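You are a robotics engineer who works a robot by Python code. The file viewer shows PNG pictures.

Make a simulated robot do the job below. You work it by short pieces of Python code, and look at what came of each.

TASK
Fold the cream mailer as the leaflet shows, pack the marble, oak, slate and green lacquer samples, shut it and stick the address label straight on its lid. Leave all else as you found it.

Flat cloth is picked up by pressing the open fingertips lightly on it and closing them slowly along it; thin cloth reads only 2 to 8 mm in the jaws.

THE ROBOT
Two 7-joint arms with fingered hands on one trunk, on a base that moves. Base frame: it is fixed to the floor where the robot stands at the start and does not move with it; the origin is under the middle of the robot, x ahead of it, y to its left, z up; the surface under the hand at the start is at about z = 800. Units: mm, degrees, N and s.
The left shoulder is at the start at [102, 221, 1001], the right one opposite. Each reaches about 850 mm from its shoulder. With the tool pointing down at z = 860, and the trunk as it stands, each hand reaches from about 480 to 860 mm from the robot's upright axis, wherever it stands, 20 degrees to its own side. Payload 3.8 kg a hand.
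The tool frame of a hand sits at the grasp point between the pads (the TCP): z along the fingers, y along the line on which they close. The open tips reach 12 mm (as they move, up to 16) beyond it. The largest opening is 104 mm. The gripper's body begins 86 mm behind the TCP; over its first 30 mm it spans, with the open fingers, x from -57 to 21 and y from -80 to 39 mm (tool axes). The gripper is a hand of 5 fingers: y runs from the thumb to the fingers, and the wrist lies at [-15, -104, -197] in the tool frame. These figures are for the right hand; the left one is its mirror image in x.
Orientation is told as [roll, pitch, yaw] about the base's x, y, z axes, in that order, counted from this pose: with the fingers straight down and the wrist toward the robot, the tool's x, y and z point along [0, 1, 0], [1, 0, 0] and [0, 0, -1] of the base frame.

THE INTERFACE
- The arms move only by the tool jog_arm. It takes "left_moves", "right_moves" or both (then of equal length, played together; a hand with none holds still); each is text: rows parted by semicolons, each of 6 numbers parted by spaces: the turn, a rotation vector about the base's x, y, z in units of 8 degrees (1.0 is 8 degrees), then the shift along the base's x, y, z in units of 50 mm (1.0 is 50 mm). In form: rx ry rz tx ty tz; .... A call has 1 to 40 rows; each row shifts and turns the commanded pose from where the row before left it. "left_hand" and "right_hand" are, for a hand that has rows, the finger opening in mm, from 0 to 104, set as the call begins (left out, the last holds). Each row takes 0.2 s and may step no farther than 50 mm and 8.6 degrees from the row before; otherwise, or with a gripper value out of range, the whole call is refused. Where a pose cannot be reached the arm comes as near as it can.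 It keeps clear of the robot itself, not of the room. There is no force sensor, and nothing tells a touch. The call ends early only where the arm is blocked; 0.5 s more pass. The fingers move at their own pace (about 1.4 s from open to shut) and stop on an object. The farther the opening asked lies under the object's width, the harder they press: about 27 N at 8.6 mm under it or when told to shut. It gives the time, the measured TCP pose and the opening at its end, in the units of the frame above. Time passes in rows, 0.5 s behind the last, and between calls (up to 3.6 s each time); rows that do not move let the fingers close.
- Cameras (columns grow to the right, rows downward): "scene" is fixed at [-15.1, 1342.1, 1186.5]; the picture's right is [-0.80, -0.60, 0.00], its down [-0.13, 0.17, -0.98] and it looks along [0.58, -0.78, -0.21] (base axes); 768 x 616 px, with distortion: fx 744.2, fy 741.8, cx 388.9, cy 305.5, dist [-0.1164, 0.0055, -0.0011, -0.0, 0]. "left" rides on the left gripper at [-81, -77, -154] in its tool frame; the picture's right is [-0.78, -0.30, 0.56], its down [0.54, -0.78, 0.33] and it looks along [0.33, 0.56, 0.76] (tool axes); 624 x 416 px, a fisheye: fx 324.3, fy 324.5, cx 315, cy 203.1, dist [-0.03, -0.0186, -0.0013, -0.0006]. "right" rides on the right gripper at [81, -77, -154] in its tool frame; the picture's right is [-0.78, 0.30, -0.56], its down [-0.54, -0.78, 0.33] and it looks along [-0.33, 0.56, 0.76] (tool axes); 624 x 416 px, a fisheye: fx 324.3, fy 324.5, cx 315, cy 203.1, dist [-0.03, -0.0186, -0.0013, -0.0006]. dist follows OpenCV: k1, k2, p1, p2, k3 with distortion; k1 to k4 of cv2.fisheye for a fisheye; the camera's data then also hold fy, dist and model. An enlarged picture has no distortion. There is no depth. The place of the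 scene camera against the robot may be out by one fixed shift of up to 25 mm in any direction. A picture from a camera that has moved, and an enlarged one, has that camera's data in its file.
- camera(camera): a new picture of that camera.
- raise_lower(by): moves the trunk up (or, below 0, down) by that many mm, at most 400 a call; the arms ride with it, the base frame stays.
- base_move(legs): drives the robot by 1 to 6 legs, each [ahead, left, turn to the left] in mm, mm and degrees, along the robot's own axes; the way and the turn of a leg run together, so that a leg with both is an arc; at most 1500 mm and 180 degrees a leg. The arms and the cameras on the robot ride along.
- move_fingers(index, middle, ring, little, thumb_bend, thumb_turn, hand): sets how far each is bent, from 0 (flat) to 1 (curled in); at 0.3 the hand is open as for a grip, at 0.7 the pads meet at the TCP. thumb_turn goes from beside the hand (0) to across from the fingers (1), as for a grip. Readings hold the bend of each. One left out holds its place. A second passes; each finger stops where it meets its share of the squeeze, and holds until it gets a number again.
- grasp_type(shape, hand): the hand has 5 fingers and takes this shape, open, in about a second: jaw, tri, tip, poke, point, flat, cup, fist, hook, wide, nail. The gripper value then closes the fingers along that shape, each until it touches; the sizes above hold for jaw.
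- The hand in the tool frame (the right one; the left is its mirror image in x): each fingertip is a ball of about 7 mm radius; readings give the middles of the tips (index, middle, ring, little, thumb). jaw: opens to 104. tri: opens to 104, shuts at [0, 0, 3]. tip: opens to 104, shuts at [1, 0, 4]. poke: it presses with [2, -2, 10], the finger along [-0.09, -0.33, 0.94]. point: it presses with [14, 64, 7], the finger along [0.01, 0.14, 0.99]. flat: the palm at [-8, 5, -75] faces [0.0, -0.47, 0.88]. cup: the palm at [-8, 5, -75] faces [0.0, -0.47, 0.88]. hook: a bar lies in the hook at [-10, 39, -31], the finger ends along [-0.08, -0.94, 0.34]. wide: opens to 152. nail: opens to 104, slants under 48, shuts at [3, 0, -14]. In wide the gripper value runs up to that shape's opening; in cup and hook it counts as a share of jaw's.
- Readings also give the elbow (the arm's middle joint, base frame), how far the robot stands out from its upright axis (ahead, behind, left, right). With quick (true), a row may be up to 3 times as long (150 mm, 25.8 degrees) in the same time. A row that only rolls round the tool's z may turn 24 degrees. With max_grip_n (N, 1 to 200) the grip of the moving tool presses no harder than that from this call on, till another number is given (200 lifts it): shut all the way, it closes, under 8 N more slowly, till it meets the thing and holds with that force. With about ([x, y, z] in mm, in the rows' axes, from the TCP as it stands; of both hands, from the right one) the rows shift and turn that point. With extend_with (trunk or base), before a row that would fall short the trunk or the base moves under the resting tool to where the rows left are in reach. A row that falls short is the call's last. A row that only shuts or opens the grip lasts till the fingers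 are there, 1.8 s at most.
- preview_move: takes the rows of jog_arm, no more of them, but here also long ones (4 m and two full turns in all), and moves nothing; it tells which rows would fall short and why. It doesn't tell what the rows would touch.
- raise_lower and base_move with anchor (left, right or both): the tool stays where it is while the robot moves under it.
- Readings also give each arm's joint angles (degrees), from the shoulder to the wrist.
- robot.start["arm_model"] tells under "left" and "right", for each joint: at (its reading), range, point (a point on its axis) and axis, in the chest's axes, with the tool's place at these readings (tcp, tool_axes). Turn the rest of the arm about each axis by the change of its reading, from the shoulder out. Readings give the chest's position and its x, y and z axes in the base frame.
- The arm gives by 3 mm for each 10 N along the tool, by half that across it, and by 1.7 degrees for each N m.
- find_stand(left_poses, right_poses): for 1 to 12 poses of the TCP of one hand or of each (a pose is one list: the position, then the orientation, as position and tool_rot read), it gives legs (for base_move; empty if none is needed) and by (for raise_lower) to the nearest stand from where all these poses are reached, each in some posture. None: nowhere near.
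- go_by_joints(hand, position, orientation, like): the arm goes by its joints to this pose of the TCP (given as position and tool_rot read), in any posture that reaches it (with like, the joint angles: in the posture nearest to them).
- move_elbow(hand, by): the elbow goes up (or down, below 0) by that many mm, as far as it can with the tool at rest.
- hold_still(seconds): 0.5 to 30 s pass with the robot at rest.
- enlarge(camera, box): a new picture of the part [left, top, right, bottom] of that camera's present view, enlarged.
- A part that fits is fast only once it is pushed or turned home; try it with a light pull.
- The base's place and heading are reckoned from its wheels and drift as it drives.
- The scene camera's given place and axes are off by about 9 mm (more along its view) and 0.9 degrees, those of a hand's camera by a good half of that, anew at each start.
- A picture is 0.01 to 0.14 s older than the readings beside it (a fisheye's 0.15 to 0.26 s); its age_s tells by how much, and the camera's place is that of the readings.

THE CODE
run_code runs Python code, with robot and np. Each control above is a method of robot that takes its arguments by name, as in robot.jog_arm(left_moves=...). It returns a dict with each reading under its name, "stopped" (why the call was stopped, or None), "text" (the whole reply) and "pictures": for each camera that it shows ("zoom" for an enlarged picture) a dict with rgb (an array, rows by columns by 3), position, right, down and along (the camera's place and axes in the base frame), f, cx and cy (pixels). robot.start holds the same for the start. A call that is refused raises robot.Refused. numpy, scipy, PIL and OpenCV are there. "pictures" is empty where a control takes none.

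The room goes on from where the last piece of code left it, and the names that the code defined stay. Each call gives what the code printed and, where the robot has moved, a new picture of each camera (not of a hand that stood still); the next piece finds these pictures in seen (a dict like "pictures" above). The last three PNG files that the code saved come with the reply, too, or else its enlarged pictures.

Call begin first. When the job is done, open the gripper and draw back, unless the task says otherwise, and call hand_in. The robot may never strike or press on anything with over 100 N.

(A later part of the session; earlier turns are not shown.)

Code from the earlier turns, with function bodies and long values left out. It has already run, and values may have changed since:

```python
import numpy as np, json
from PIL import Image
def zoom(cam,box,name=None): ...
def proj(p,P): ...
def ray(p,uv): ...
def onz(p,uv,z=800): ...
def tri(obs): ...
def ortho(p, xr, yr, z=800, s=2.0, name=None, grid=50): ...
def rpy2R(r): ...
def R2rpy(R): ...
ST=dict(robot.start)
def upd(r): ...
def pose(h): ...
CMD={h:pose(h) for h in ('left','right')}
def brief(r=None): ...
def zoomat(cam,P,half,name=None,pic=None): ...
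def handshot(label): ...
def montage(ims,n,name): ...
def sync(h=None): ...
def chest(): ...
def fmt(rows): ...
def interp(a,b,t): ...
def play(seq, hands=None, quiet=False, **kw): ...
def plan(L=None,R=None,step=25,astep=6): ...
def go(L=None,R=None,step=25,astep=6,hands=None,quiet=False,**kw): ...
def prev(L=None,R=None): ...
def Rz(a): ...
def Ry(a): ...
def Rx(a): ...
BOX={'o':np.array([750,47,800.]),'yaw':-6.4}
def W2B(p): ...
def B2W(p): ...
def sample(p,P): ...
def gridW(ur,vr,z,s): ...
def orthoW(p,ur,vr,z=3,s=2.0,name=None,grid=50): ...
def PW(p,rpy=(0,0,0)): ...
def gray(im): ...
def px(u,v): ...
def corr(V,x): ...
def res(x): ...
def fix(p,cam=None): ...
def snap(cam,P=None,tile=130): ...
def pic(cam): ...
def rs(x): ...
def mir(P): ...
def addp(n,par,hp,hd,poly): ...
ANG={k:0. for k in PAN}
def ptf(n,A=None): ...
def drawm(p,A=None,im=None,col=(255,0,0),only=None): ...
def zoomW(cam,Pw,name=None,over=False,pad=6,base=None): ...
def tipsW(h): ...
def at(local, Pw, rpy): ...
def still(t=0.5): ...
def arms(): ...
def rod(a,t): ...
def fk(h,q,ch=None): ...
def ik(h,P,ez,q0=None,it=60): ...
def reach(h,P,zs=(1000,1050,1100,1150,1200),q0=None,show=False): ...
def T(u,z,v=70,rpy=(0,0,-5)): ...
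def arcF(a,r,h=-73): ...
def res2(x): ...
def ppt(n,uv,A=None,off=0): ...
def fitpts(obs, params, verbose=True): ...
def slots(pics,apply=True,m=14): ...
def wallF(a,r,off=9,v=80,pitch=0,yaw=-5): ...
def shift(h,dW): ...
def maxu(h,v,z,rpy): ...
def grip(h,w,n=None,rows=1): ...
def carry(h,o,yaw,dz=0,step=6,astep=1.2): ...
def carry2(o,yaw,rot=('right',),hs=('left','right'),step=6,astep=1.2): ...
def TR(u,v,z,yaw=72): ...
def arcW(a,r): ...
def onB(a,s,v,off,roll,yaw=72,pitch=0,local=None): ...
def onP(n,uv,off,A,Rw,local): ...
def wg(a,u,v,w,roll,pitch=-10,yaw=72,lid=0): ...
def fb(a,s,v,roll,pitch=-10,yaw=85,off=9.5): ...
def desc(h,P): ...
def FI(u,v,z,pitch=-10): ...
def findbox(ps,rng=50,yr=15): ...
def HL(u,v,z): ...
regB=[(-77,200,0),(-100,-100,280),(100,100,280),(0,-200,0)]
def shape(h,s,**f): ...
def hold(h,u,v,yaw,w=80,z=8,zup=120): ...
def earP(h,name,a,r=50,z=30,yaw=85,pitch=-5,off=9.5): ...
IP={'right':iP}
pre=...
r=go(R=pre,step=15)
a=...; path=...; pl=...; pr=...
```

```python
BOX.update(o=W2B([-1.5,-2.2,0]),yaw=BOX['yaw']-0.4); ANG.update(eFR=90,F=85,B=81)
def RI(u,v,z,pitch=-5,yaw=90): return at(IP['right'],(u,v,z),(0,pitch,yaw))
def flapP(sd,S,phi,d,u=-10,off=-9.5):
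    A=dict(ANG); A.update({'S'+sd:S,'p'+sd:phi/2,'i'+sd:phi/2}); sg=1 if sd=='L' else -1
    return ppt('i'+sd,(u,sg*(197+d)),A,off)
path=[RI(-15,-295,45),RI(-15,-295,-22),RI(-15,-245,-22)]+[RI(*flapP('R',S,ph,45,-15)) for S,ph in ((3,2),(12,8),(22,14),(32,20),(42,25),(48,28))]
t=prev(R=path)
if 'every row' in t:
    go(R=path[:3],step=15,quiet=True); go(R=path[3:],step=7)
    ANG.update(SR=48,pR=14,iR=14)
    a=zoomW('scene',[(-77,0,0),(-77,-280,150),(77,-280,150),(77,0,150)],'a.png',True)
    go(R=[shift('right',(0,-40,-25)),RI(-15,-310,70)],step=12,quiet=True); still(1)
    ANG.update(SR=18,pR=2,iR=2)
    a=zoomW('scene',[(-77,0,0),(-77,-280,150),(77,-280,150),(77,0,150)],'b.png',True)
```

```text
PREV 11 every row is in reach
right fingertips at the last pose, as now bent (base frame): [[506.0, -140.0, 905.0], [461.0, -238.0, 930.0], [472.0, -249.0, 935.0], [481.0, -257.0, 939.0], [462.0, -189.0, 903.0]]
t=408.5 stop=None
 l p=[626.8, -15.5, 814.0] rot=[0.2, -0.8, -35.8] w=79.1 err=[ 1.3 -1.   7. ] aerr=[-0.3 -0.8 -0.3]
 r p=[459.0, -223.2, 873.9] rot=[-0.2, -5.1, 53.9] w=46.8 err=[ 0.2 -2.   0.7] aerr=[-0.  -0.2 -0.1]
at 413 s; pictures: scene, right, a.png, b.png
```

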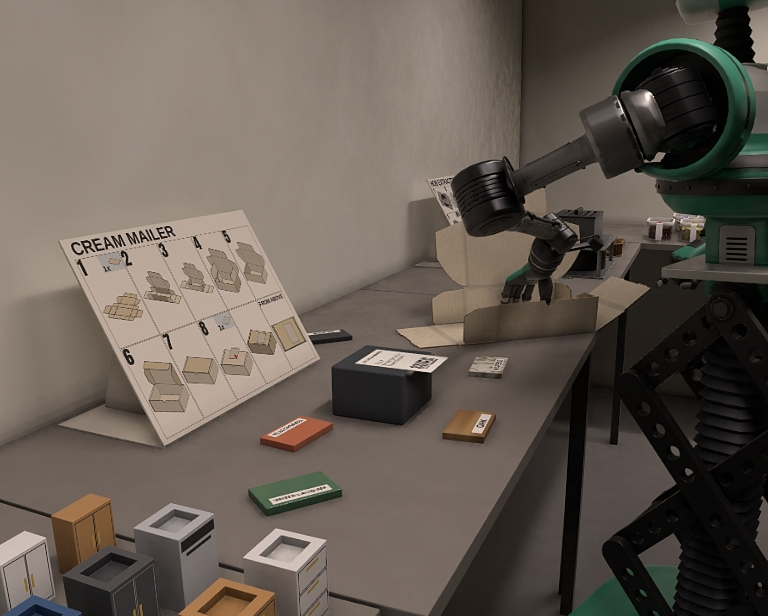

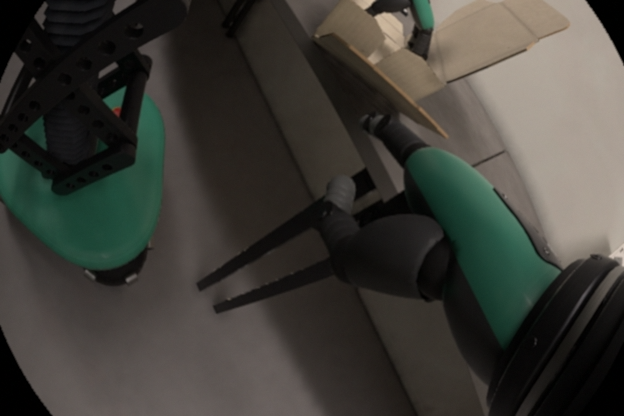

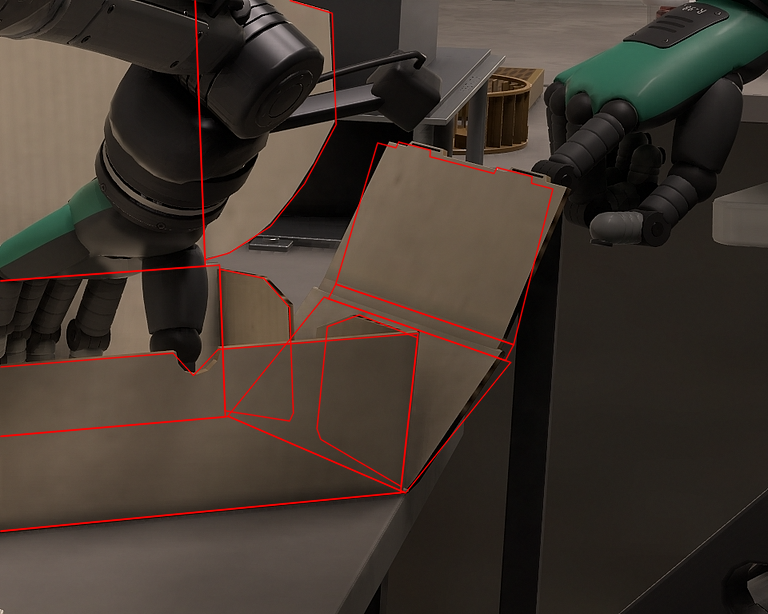

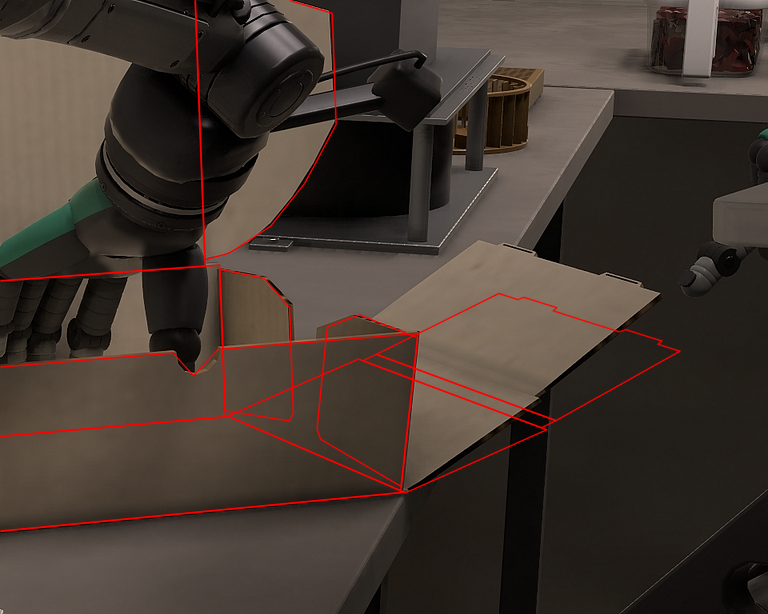

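```python
ANG.update(SR=30,pR=1,iR=1)
go(shift('left',(-6,0,14)),shift('right',(40,-30,90)),step=10,quiet=True); sync()
go(PW((-40,10,135),(0,0,0)),quiet=True)
shape('left','wide'); grip('left',110); print(ST['left_fingertips'])
pl,pr=snap('left'),snap('right'); slots([pl])
Image.fromarray(np.hstack([drawm(pl),drawm(pr)])).save('c.png')
zs=zoomW('scene',regB,'b.png',True)
```

```text
left wide [[-5.3, 82.1, -13.9], [10.7, 82.8, -12.9], [27.8, 83.2, -16.5], [46.1, 76.5, -37.5], [0.3, -84.8, -14.2]]
grip left 109.9 None
[[-5.5, 60.9, 0.8], [10.2, 61.4, 2.0], [26.9, 62.0, -0.3], [43.2, 60.4, -20.5], [-0.1, -61.9, 0.0]]
left (41, 107) -1.7 -0.8 c=0.96
too few slots
at 421 s; pictures: scene, right, left, c.png, b.png
```

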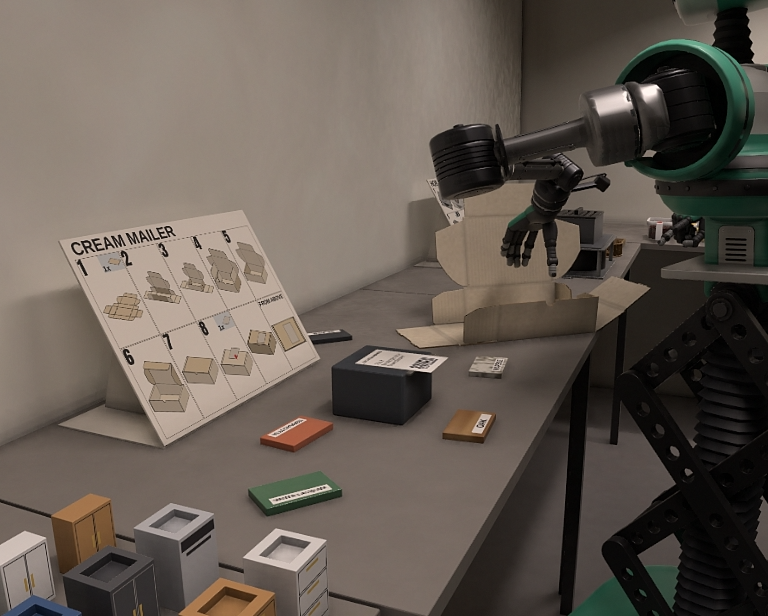

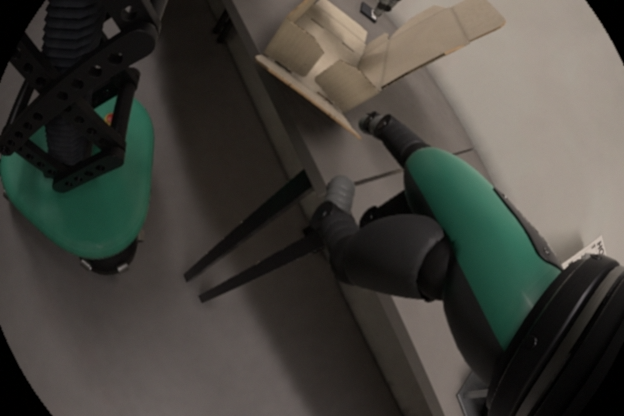

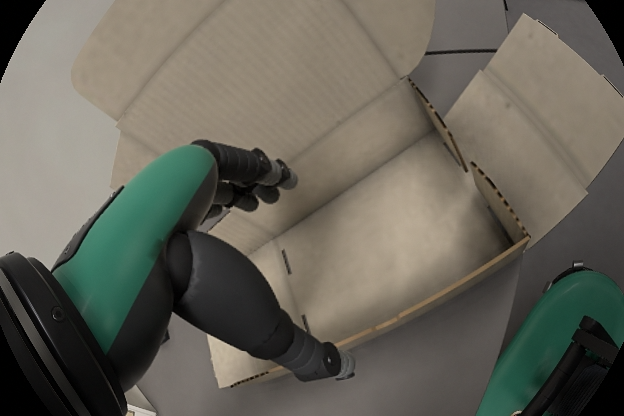

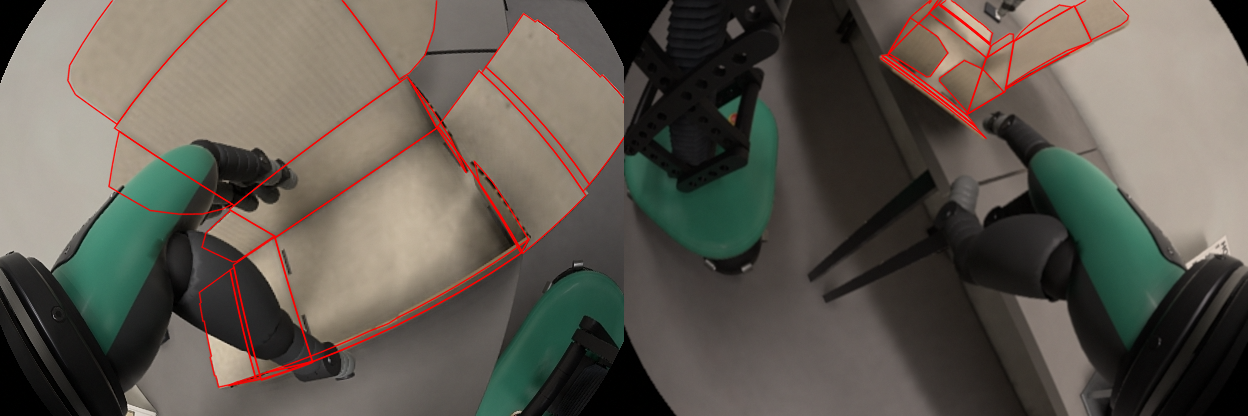

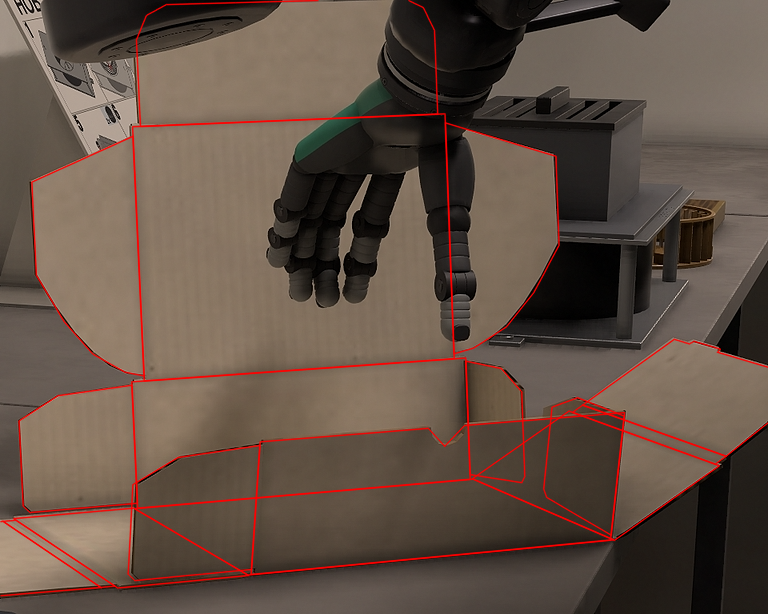

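```python
go([PW((-3,0,125),(0,0,0)),PW((-2,0,40),(0,0,0)),PW((0,0,17),(0,0,0))],step=12,quiet=True)
grip('left',125); print(tipsW('left'))
carry('left',(695,12),-8)
pl=snap('left'); findbox([pl],40,20); slots([pl]); print(BOX)
Image.fromarray(drawm(pl)).save('c.png')
```

```text
grip left 124.7 None
[[ 70.00329213  -6.31197006  20.8394334 ]
 [ 69.76562391  10.38752105  20.38061906]
 [ 70.9120509   24.99831682  24.63154274]
 [ 67.63930678  42.08194675  45.06628606]
 [-68.17557623   0.60451972  22.6758729 ]]
t=430.9 stop=None
 l p=[694.3, 10.3, 817.9] rot=[-0.1, 0.2, -8.2] w=124.8 err=[-0.7 -1.7  0.9] aerr=[-0.1  0.2 -0.2]
 r p=[401.9, -369.8, 926.8] rot=[-0.2, -5.1, 53.8] w=50.4 err=[-0.3 -1.4  0.6] aerr=[0. 0. 0.]
found [196.2  -6.  -37.  -20. ]
too few slots
{'o': array([683.90898685, -23.80487994, 800.        ]), 'yaw': np.float64(-28.0)}
at 431 s; pictures: scene, left, c.png
```

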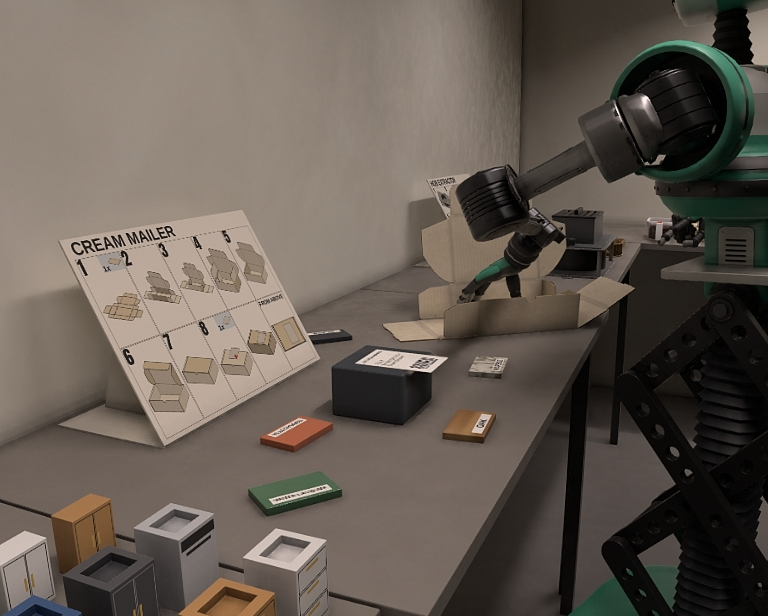

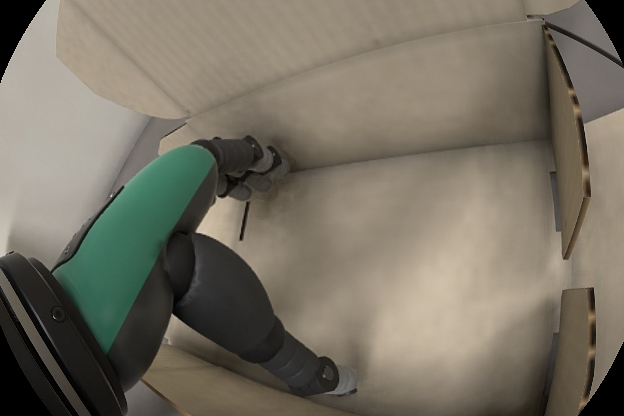

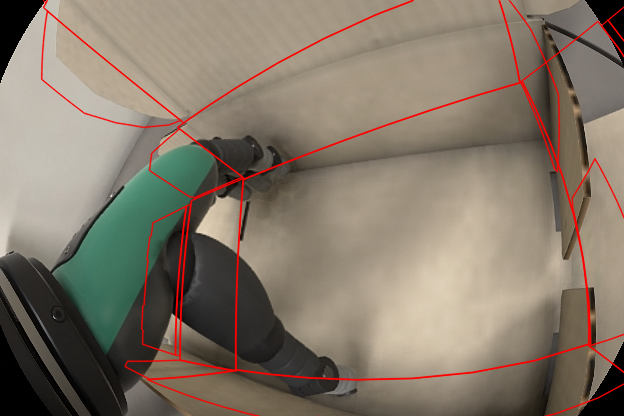

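```python
BOX.update(o=np.array([690,-10,800.]),yaw=-35)
go((CMD['left'][0],Rz(-27)@CMD['left'][1]),quiet=True); grip('left',100)
go(shift('left',(-15,20,100)),quiet=True); still(); sync('left')
pl=snap('left'); findbox([pl],45,12); slots([pl]); print(BOX)
Image.fromarray(drawm(pl)).save('c.png')
zs=zoomW('scene',[(-77,270,0),(100,-100,280),(100,100,280),(0,-250,0)],'b.png',True)
```

```text
grip left 107.6 None
found [343.6 -11.  -11.   -5. ]
left (41, 107) -0.3 0.2 c=0.87
left (41, -107) -1.7 -0.2 c=0.75
shift [-1.    0.25 -0.36]
{'o': array([674.07843356, -11.86374427, 800.        ]), 'yaw': np.float64(-40.356295775360984)}
at 435 s; pictures: scene, left, c.png, b.png
```

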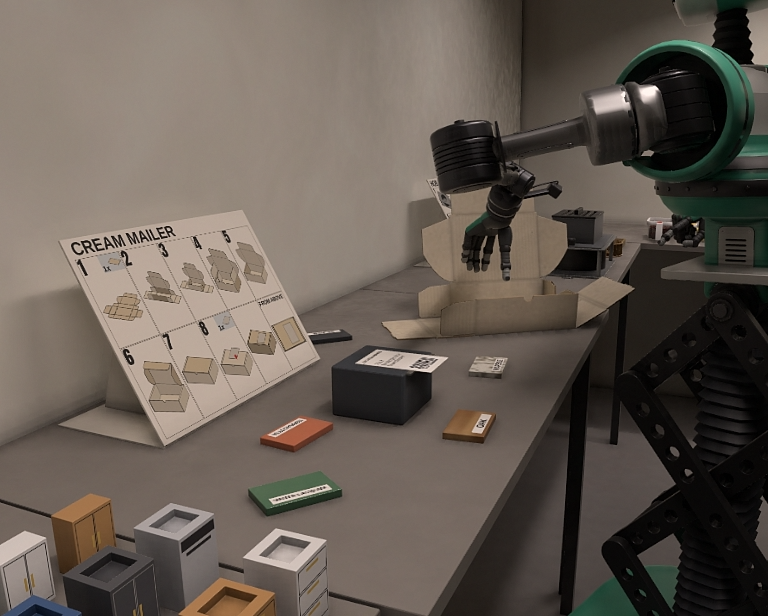

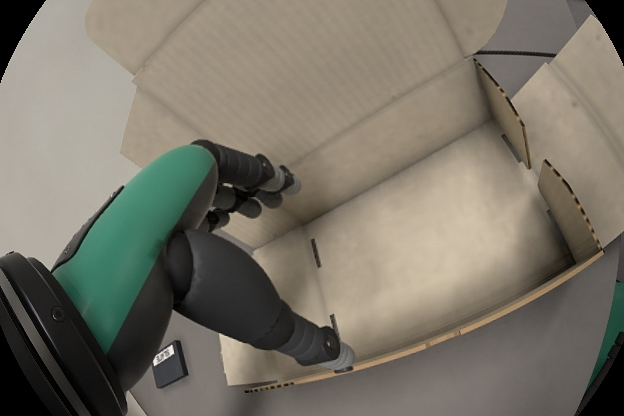

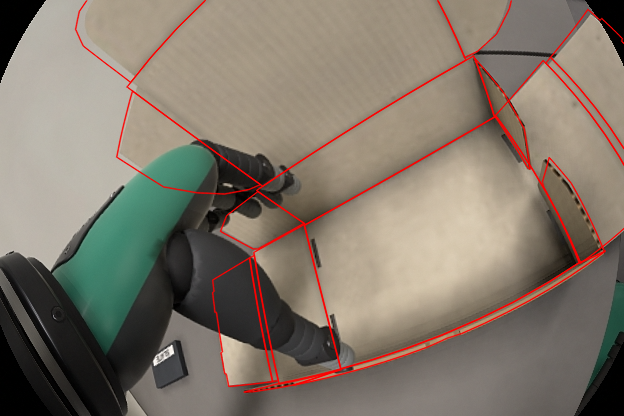

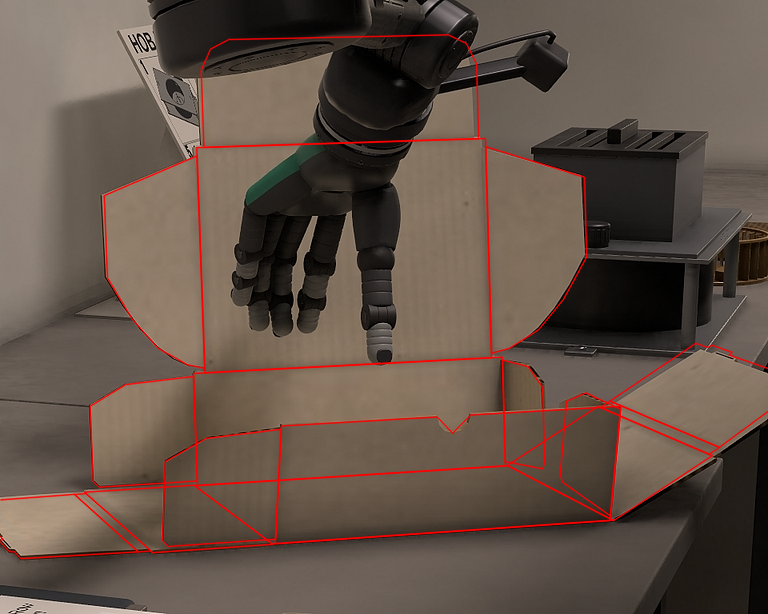

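```python
ANG['B']=80
go(PW((-12,0,125),(0,0,-52)),quiet=True)
grip('left',152); upd(robot.move_fingers(hand='left',ring=0.9,little=0.9)); still(1); sync('left'); print(ST['left_fingertips'])
go([PW((-3,0,110),(0,0,-52)),PW((-3,0,2),(0,0,-52))],step=12,quiet=True)
go(PW((-3,0,2),(0,0,-40)),quiet=True,astep=3); print(tipsW('left'))
carry('left',(685,5),-7)
go(PW((-3,0,2),(0,0,-52)),quiet=True,astep=3)
go([PW((-3,0,110),(0,0,-52)),PW((-30,30,140),(0,0,-30))],step=15,quiet=True); still(); sync('left')
pl=snap('left'); findbox([pl],40,20); slots([pl]); print(BOX)
Image.fromarray(drawm(pl)).save('c.png')
zs=zoomW('scene',[(-77,270,0),(100,-100,280),(100,100,280),(0,-250,0)],'b.png',True)
```

```text
grip left 151.8 None
[[-5.3, 83.4, -15.4], [10.6, 83.0, -13.3], [25.4, -3.5, -17.0], [39.0, 2.1, -16.6], [-0.9, -83.9, -15.3]]
[[ 56.28844064 -57.76555768  16.563268  ]
 [ 66.2490903  -45.356919    14.51603947]
 [ -1.67534385  28.92512405  44.7654911 ]
 [  6.3584403   35.86420794  49.41387007]
 [-67.20487108  53.58507876  14.62220502]]
t=450.9 stop=None
 l p=[681.4, 5.1, 799.7] rot=[-0.1, 0.0, -47.2] w=150.3 err=[-0.6 -0.3 -2.3] aerr=[-0.1  0.1 -0.2]
 r p=[402.0, -369.8, 926.8] rot=[-0.2, -5.1, 53.8] w=50.4 err=[-0.2 -1.4  0.6] aerr=[0. 0. 0.]
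found [637.9  -2.   -7.   -1.1]
left (41, 107) 1.3 0.5 c=0.82
left (-41, 107) 0.7 0.8 c=0.79
left (41, -107) 0.7 -0.5 c=0.82
shift [ 0.79  0.31 -0.15]
{'o': array([682.9927528,  -1.5051316, 800.       ]), 'yaw': np.float64(-8.251531749082524)}
at 456 s; pictures: scene, left, c.png, b.png
```

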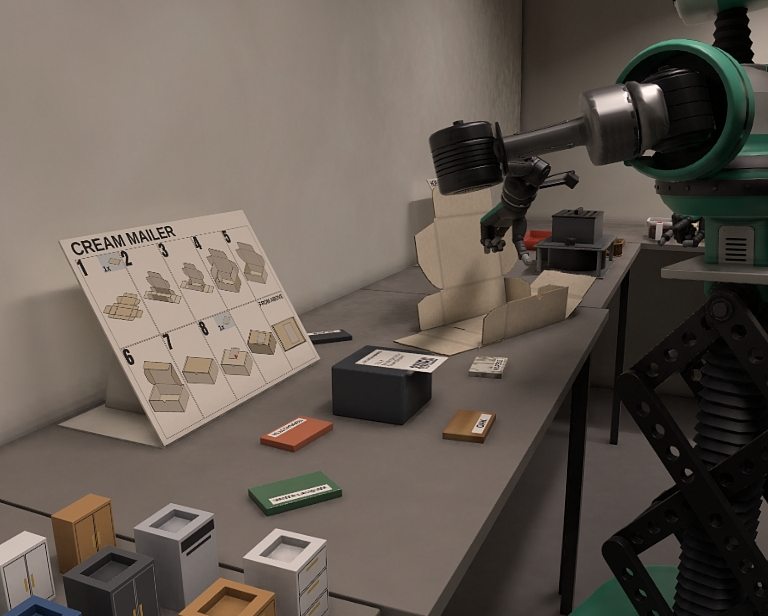

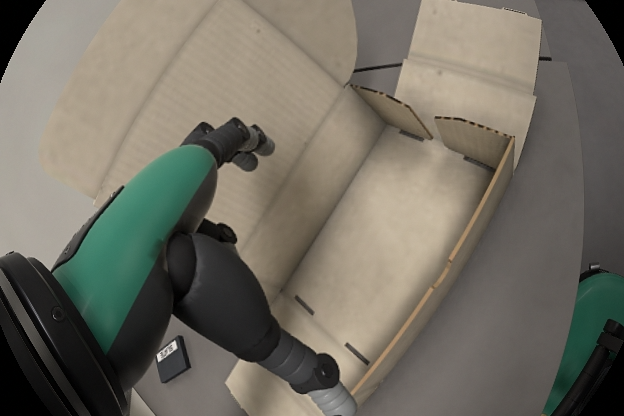

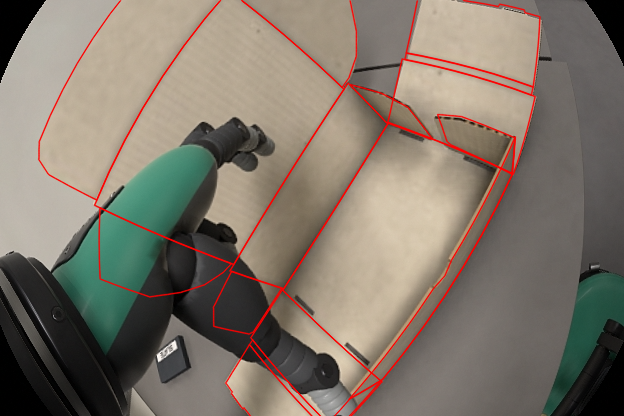

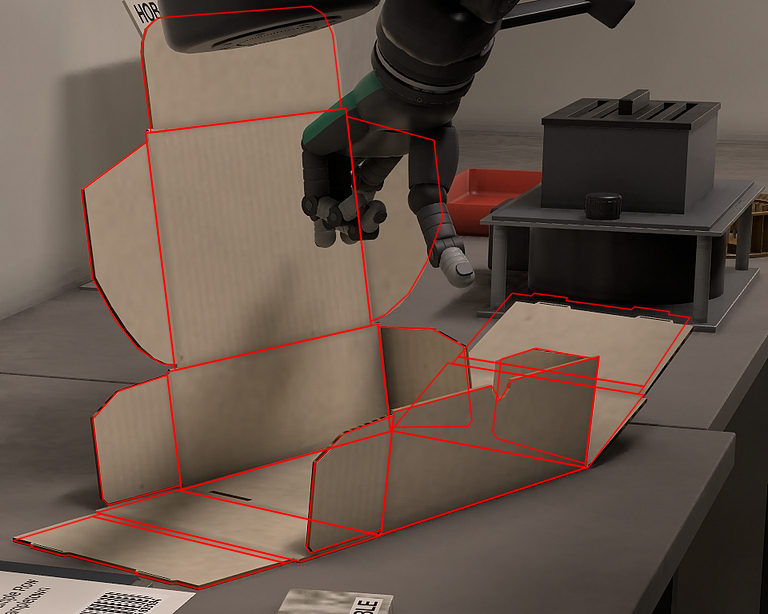

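```python
ANG['SR']=28
go(PW((0,300,140),(0,0,-70)),PW((-40,-330,190),(0,0,70)),quiet=True)
upd(robot.grasp_type(shape='jaw',hand='right'))
shape('left','point',index=0.0); still(1); IP['left']=np.array(ST['left_fingertips'][0]); print(IP); sync()
path=[PW((-20,-120,170),(0,0,35)),PW((0,10,130),(0,0,0))]
t=prev(R=path)
if 'every row' in t:
    go(R=path,quiet=True,hands={'right':80})
    hold('right',9,10,0,z=7); print(tipsW('right'))
pr=snap('right'); slots([pr])
pre=[earP('left','eBL',-20,105,z=60,yaw=80),earP('left','eBL',-18,62,z=24,yaw=80)]
path=[earP('left','eBL',a,60,z=24,yaw=82) for a in range(0,46,15)]
t=prev(L=pre+path)
if 'every row' in t:
    go(pre,step=15,quiet=True); go(path,step=6); ANG['eBL']=47
    pr=snap('right'); slots([pr]); Image.fromarray(drawm(pr)).save('c.png')
    zs=zoomW('scene',[(-77,220,0),(100,-100,180),(100,100,180),(0,-150,0)],'b.png',True)
```

```text
left point [[-12.2, 95.3, -24.2], [10.4, -8.2, -56.8], [25.0, -9.9, -62.6], [37.1, -9.4, -66.6], [-18.4, 31.3, -26.6]]
{'right': array([ 12.8,  96. , -24.9]), 'left': array([-12.2,  95.3, -24.2])}
PREV 7 every row is in reach
right fingertips at the last pose, as now bent (base frame): [[743.0, 6.0, 926.0], [742.0, -11.0, 925.0], [739.0, -27.0, 929.0], [735.0, -42.0, 948.0], [626.0, 17.0, 927.0]]
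hold right [ 9.7 10.7 12.9]
[[ 56.47769148  16.62305642   9.42847008]
 [ 55.94192093   0.51785474  10.16700147]
 [ 58.18422612 -15.38352789  13.33055926]
 [ 57.53222118 -32.4374145   27.86533966]
 [-38.80126285  10.30091302   9.6761886 ]]
right (41, 107) 0.0 -2.2 c=0.97
too few slots
PREV 8 left hand would fall short: row 3 (row 3: the arm is stretched; short by 4.0 mm and 0.0 degrees; another posture of the arm reaches the last pose; with extend_with the robot looks for a place from which the rows are in reach)
left fingertips at the last pose, as now bent (base frame): [[748.0, 149.0, 824.0], [771.0, 254.0, 848.0], [786.0, 258.0, 853.0], [798.0, 258.0, 857.0], [742.0, 214.0, 821.0]]
at 472 s; pictures: scene, right, left
```

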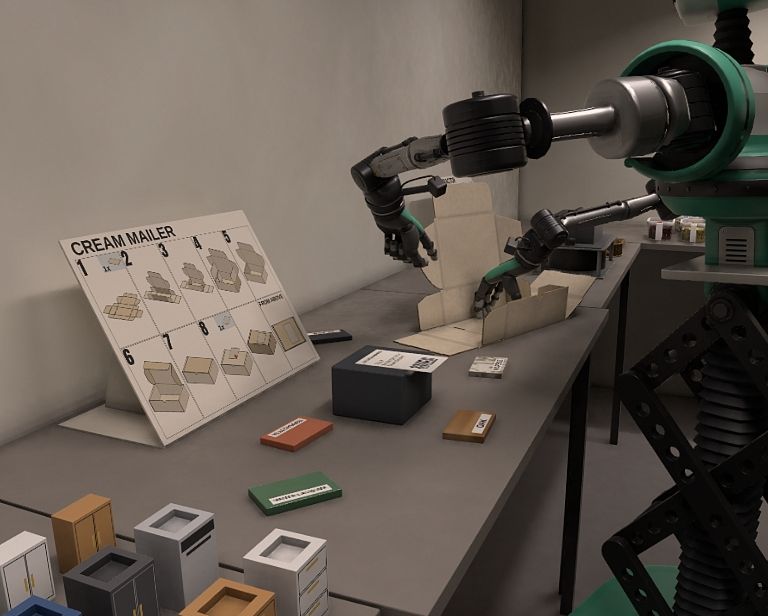

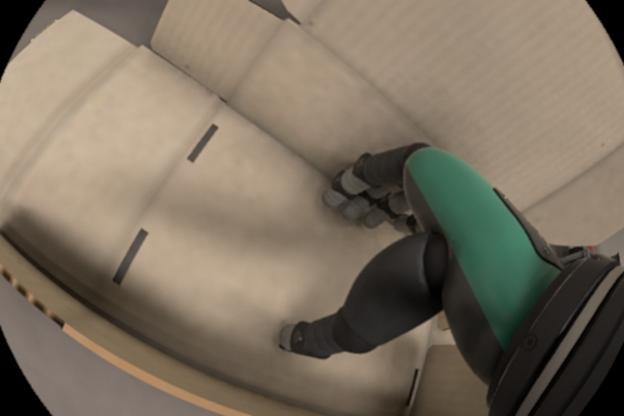

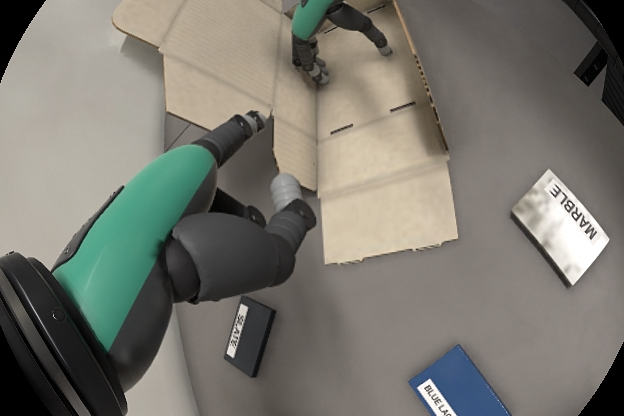

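```python
pre=[earP('left','eBL',-15,105,z=60,yaw=68),earP('left','eBL',-17,64,z=26,yaw=68)]
path=[earP('left','eBL',a,60,z=25,yaw=y) for a,y in ((0,72),(15,76),(30,80),(45,84))]
t=prev(L=pre+path)
if 'every row' in t:
    go(pre,step=15,quiet=True); go(path,step=6); ANG['eBL']=49
    pr=snap('right'); slots([pr]); a=drawm(pr)
    go([earP('left','eBL',a_,58,z=24,yaw=85) for a_ in (60,75,90,105,120,132)],step=6); still(0.5)
    ANG['eBL']=138; b=drawm(snap('right'))
    go([earP('left','eBL',a_,58,z=24,yaw=85) for a_ in (115,95,70)]+[earP('left','eBL',60,58,z=30,off=60)],step=10,quiet=True); still(1)
    ANG['eBL']=92; pl,pr=snap('left'),snap('right')
    montage([a,b,drawm(pl),drawm(pr)],2,'c.png')
```

```text
PREV 8 every row is in reach
left fingertips at the last pose, as now bent (base frame): [[748.0, 149.0, 825.0], [774.0, 253.0, 849.0], [789.0, 256.0, 854.0], [801.0, 256.0, 858.0], [745.0, 214.0, 822.0]]
t=478.0 stop=None
 l p=[762.8, 244.6, 793.2] rot=[-0.2, -5.0, -92.1] w=48.2 err=[0.1 1.3 0.6] aerr=[0.  0.2 0.1]
 r p=[695.9, 7.4, 813.1] rot=[0.3, -0.3, -8.1] w=77.0 err=[2.6 0.3 6.1] aerr=[ 0.3 -0.3  0.2]
right (41, 107) -0.3 -1.5 c=0.96
too few slots
t=482.8 stop=None
 l p=[740.1, 164.4, 791.5] rot=[0.0, -5.0, -93.3] w=55.6 err=[ 1.  -0.6 -0.1] aerr=[ 0. -0. -0.]
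 r p=[695.9, 7.3, 813.1] rot=[0.3, -0.3, -8.1] w=77.0 err=[2.6 0.2 6.1] aerr=[ 0.3 -0.3  0.2]
at 489 s; pictures: scene, left, c.png
```

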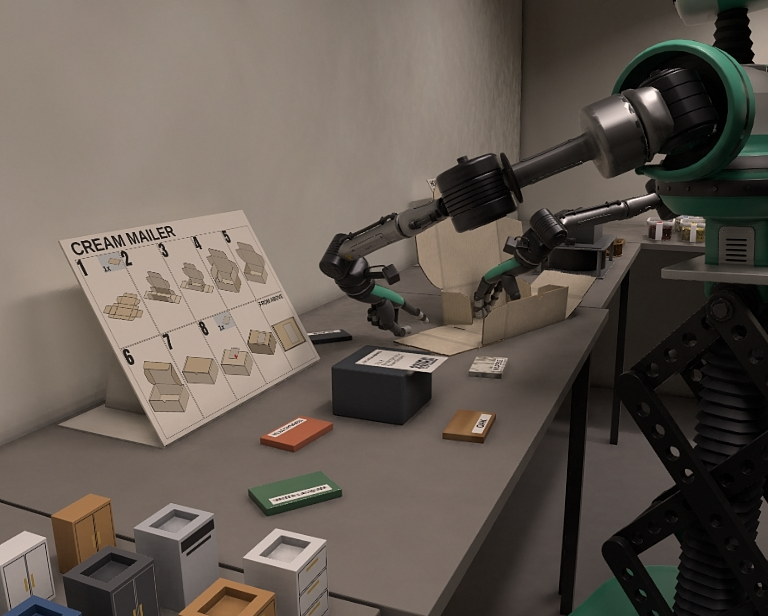

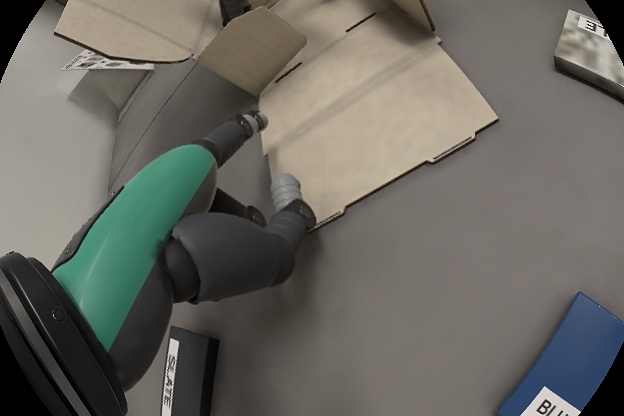

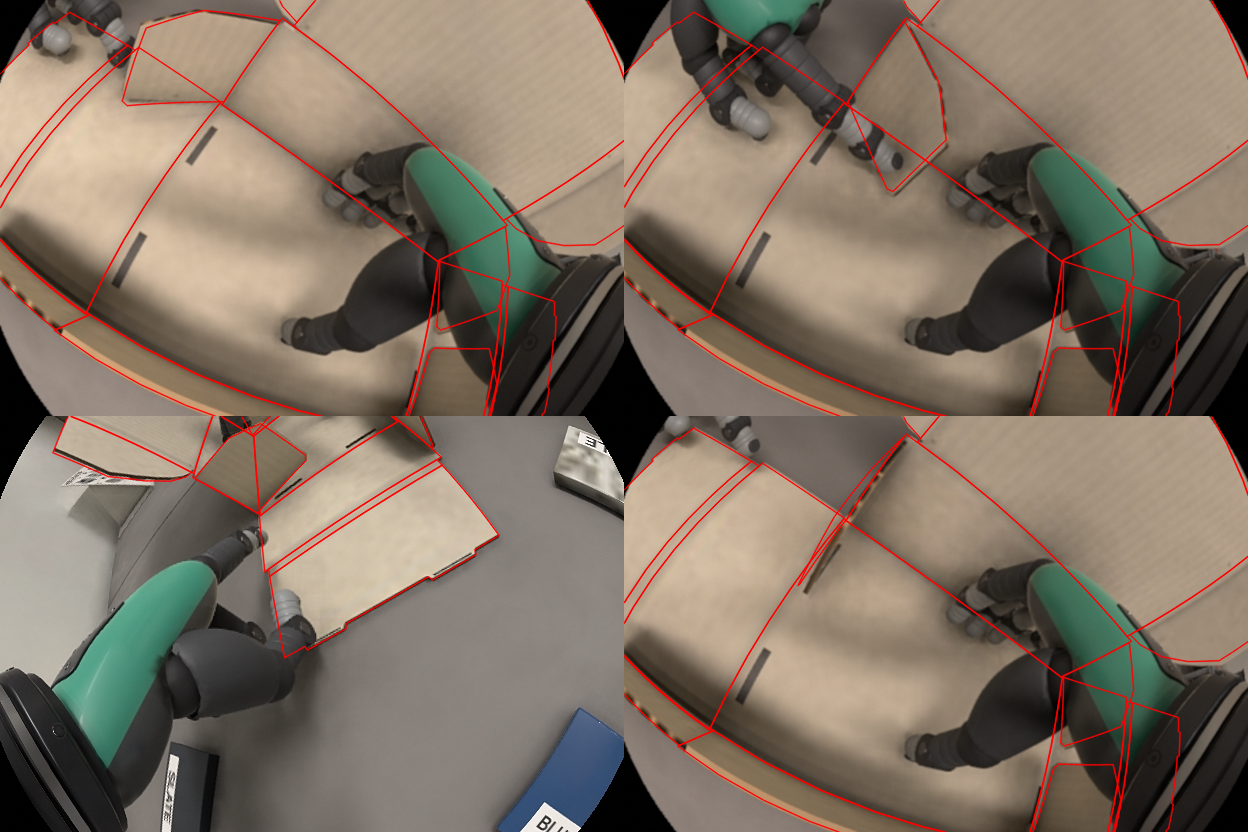

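```python
ANG['eBL']=94
def LI(u,v,z,pitch=-5,yaw=90): return at(IP['left'],(u,v,z),(0,pitch,-yaw))
pre=[LI(-30,205,40),LI(-95,205,36,0),earP('left','eFL',-10,62,z=30,yaw=90,pitch=0)]
path=[earP('left','eFL',a,60,z=26,yaw=90,pitch=-2) for a in range(0,46,15)]
t=prev(L=pre+path)
if 'every row' in t:
    go(pre,step=15,quiet=True); go(path,step=6); ANG['eFL']=49
    pr=snap('right'); slots([pr]); a=drawm(pr)
    go([earP('left','eFL',a_,58,z=24,yaw=90) for a_ in (60,75,90,105,120,133)],step=6); still(0.5)
    ANG['eFL']=136; b=drawm(snap('right'))
    go([earP('left','eFL',a_,58,z=24,yaw=90) for a_ in (110,90,70)]+[LI(-10,190,45),LI(-10,230,90)],step=10,quiet=True); still(1)
    ANG['eFL']=91; pl,pr=snap('left'),snap('right')
    montage([a,b,drawm(pl),drawm(pr)],2,'c.png')
```

```text
PREV 9 every row is in reach
left fingertips at the last pose, as now bent (base frame): [[666.0, 161.0, 826.0], [703.0, 261.0, 856.0], [718.0, 262.0, 862.0], [730.0, 261.0, 866.0], [670.0, 227.0, 827.0]]
t=494.8 stop=None
 l p=[691.4, 254.4, 799.6] rot=[-0.2, -1.9, -98.2] w=54.1 err=[ 0.7 -0.2  1.1] aerr=[0.1 0.2 0. ]
 r p=[695.8, 7.3, 813.1] rot=[0.3, -0.3, -8.1] w=77.2 err=[2.5 0.2 6.1] aerr=[ 0.3 -0.3  0.2]
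too few slots
t=499.1 stop=None
 l p=[692.1, 169.4, 792.1] rot=[-0.3, -4.8, -98.0] w=43.4 err=[ 0.3 -0.8  0.5] aerr=[0.2 0.3 0.2]
 r p=[695.9, 7.3, 813.1] rot=[0.3, -0.3, -8.1] w=77.5 err=[2.6 0.2 6.1] aerr=[ 0.3 -0.3  0.2]
at 506 s; pictures: scene, left, c.png
```

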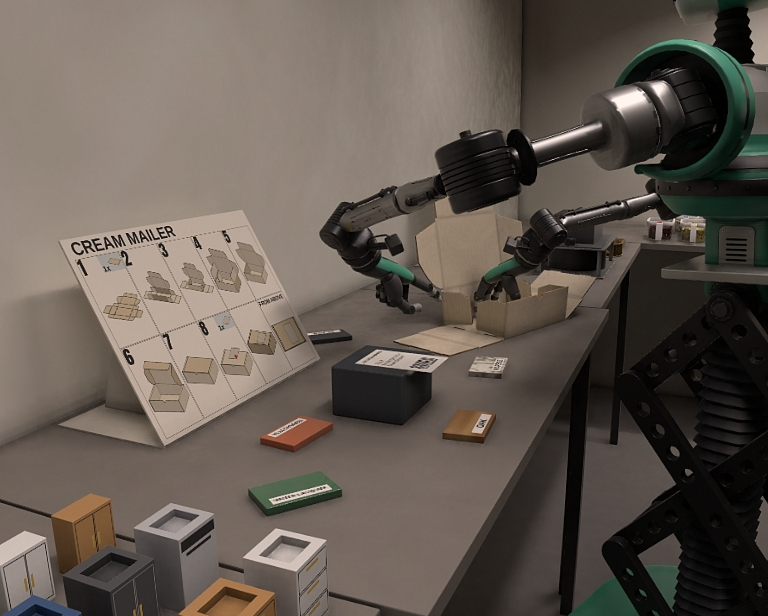

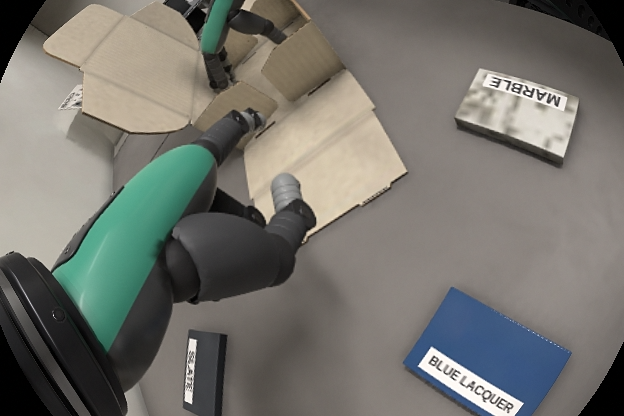

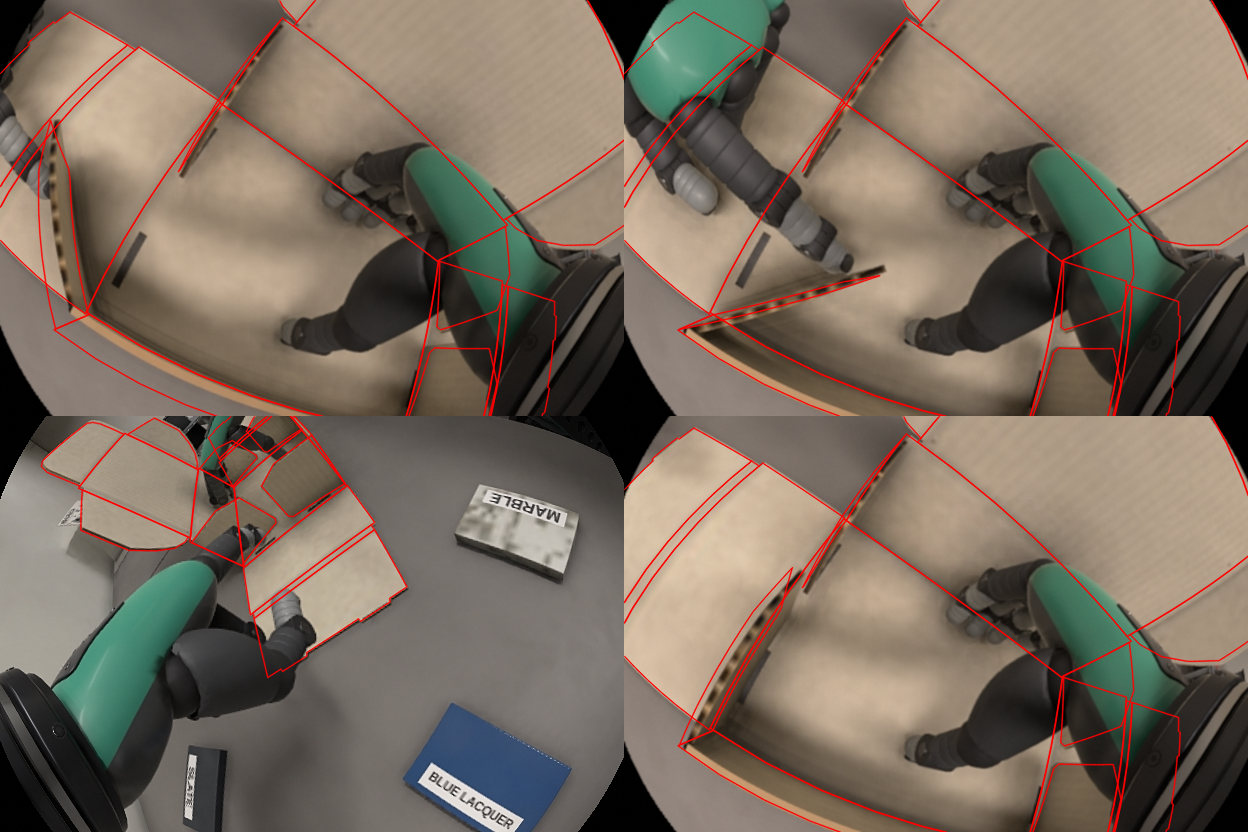

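```python
ANG['eFL']=94
go(R=shift('right',(0,0,16)),step=6,quiet=True); sync('right')
go(R=[PW((-5,-15,24),(0,0,15)),PW((-10,-40,23),(0,0,40))],quiet=True); still(); sync('right')
go(R=PW((-10,-40,6),(0,0,40)),step=4,quiet=True); print(tipsW('right'))
go(PW((0,300,110),(0,0,-75)),quiet=True)
upd(robot.grasp_type(shape='nail',hand='left')); grip('left',30); still(1); upd(robot.move_fingers(hand='left',index=0.92)); still(1); sync('left')
thL=np.array(ST['left_fingertips'][4]); print(thL)
pl,pr=snap('left'),snap('right'); slots([pl,pr])
def TL(u,v,z,yaw=72): return at(thL,(u,v,z),(0,0,-yaw))
go([TL(0,284,40),TL(0,284,18)],step=15,quiet=True); still(); sync('left')
go(TL(0,284,7.5),step=3); print(tipsW('left')[4])
zoomW('left',[(-50,300,0),(50,250,10)],'a.png',over=True)
```

```text
[[ 22.37531837  -4.29069289  11.47383432]
 [ 34.33407706 -17.2278382   11.64224425]
 [ 45.83580216 -27.65582781  15.41416054]
 [ 56.20830065 -41.07996439  30.06761856]
 [-45.15244089 -70.80521557  11.47462216]]
grip left 30.1 None
[ -1.1 -22.4 -15.2]
left (41, 107) -1.3 -0.5 c=0.83
left (-41, 107) -1.0 -0.8 c=0.76
right (41, 107) 1.0 -0.8 c=0.90
shift [-0.23 -0.75  0.12]
t=522.2 stop=None
 l p=[728.1, 258.2, 792.6] rot=[0.0, 0.4, -79.7] w=14.6 err=[0.3 1.2 0.3] aerr=[0.4 0.1 0.4]
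 r p=[668.6, -40.0, 813.2] rot=[-0.2, -0.6, 31.7] w=78.2 err=[ 1.2 -0.3  7.2] aerr=[ 0.1 -0.6 -0. ]
[3.39708409e-02 2.85025216e+02 7.95600982e+00]
at 522 s; pictures: scene, right, left, a.png
```

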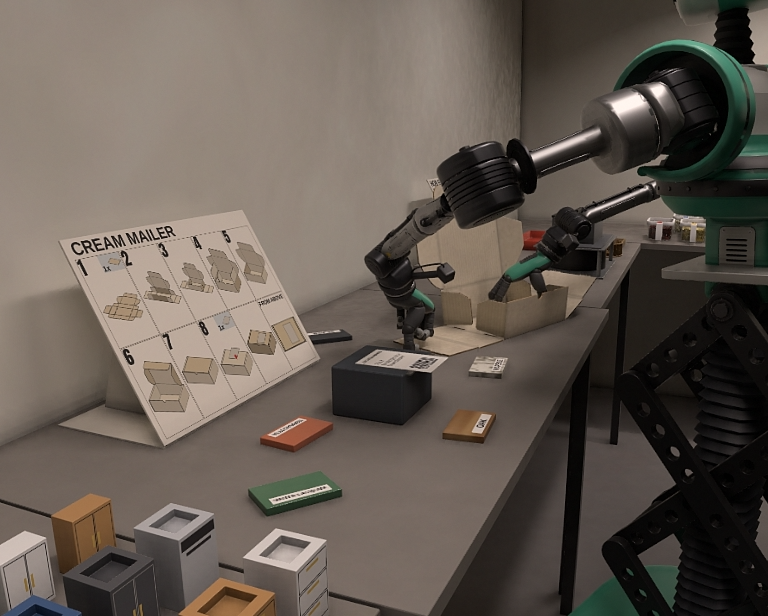

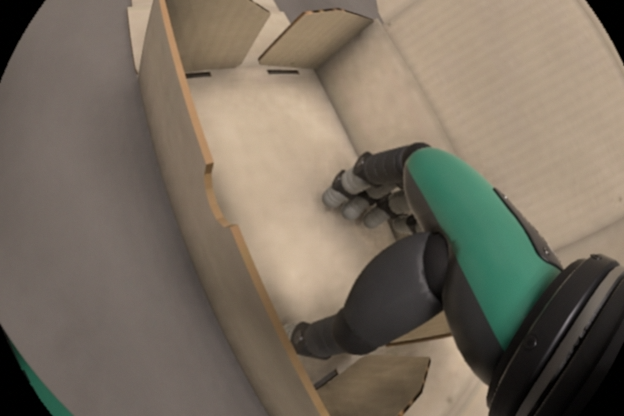

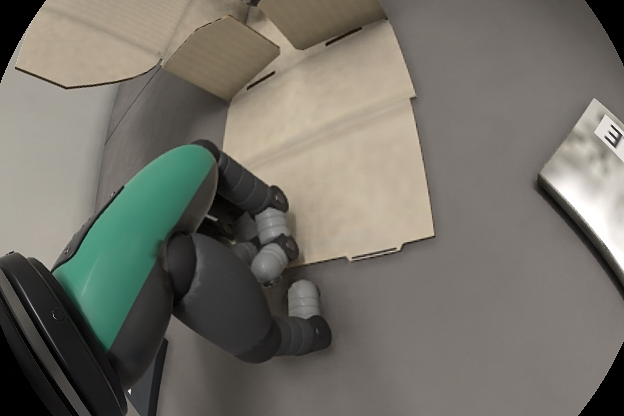

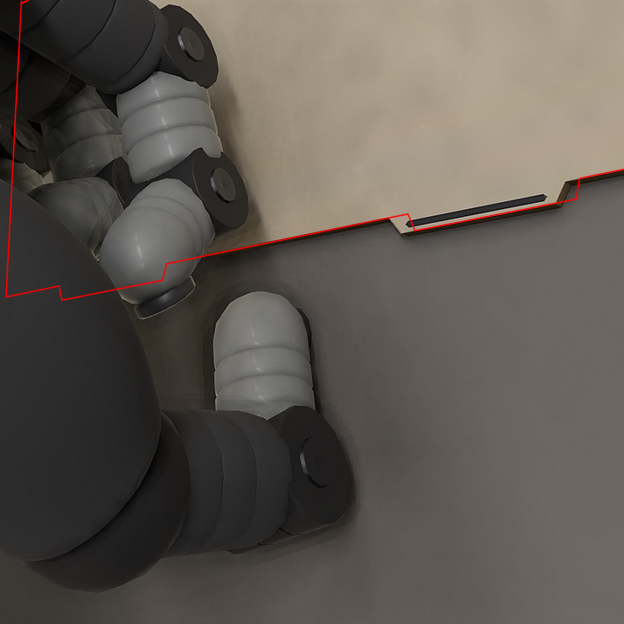

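```python
def scoopL(phi,S=0,inter=3.3):
    e=flapP('L',S,phi,72,0,0); a=np.radians(phi+S); d=np.array([0,np.cos(a),np.sin(a)]); n=np.array([0,-np.sin(a),np.cos(a)])
    return TL(*(e+inter*d+6*n))
go(TL(0,272.3,7.3),step=3,quiet=True); print(tipsW('left')[4])
go([scoopL(p) for p in (6,12,18,25,32)],step=4,quiet=True); print(tipsW('left')[4])
ANG.update(pL=15,iL=15)
regL=[(-80,100,0),(80,100,100),(-80,290,0),(80,290,100)]
zoomW('scene',regL,'a.png',over=True)
```

```text
[ -1.0113295  275.16735456   7.75964409]
[1.66084173e-01 2.64668504e+02 4.62773339e+01]
at 527 s; pictures: scene, right, left, a.png
```

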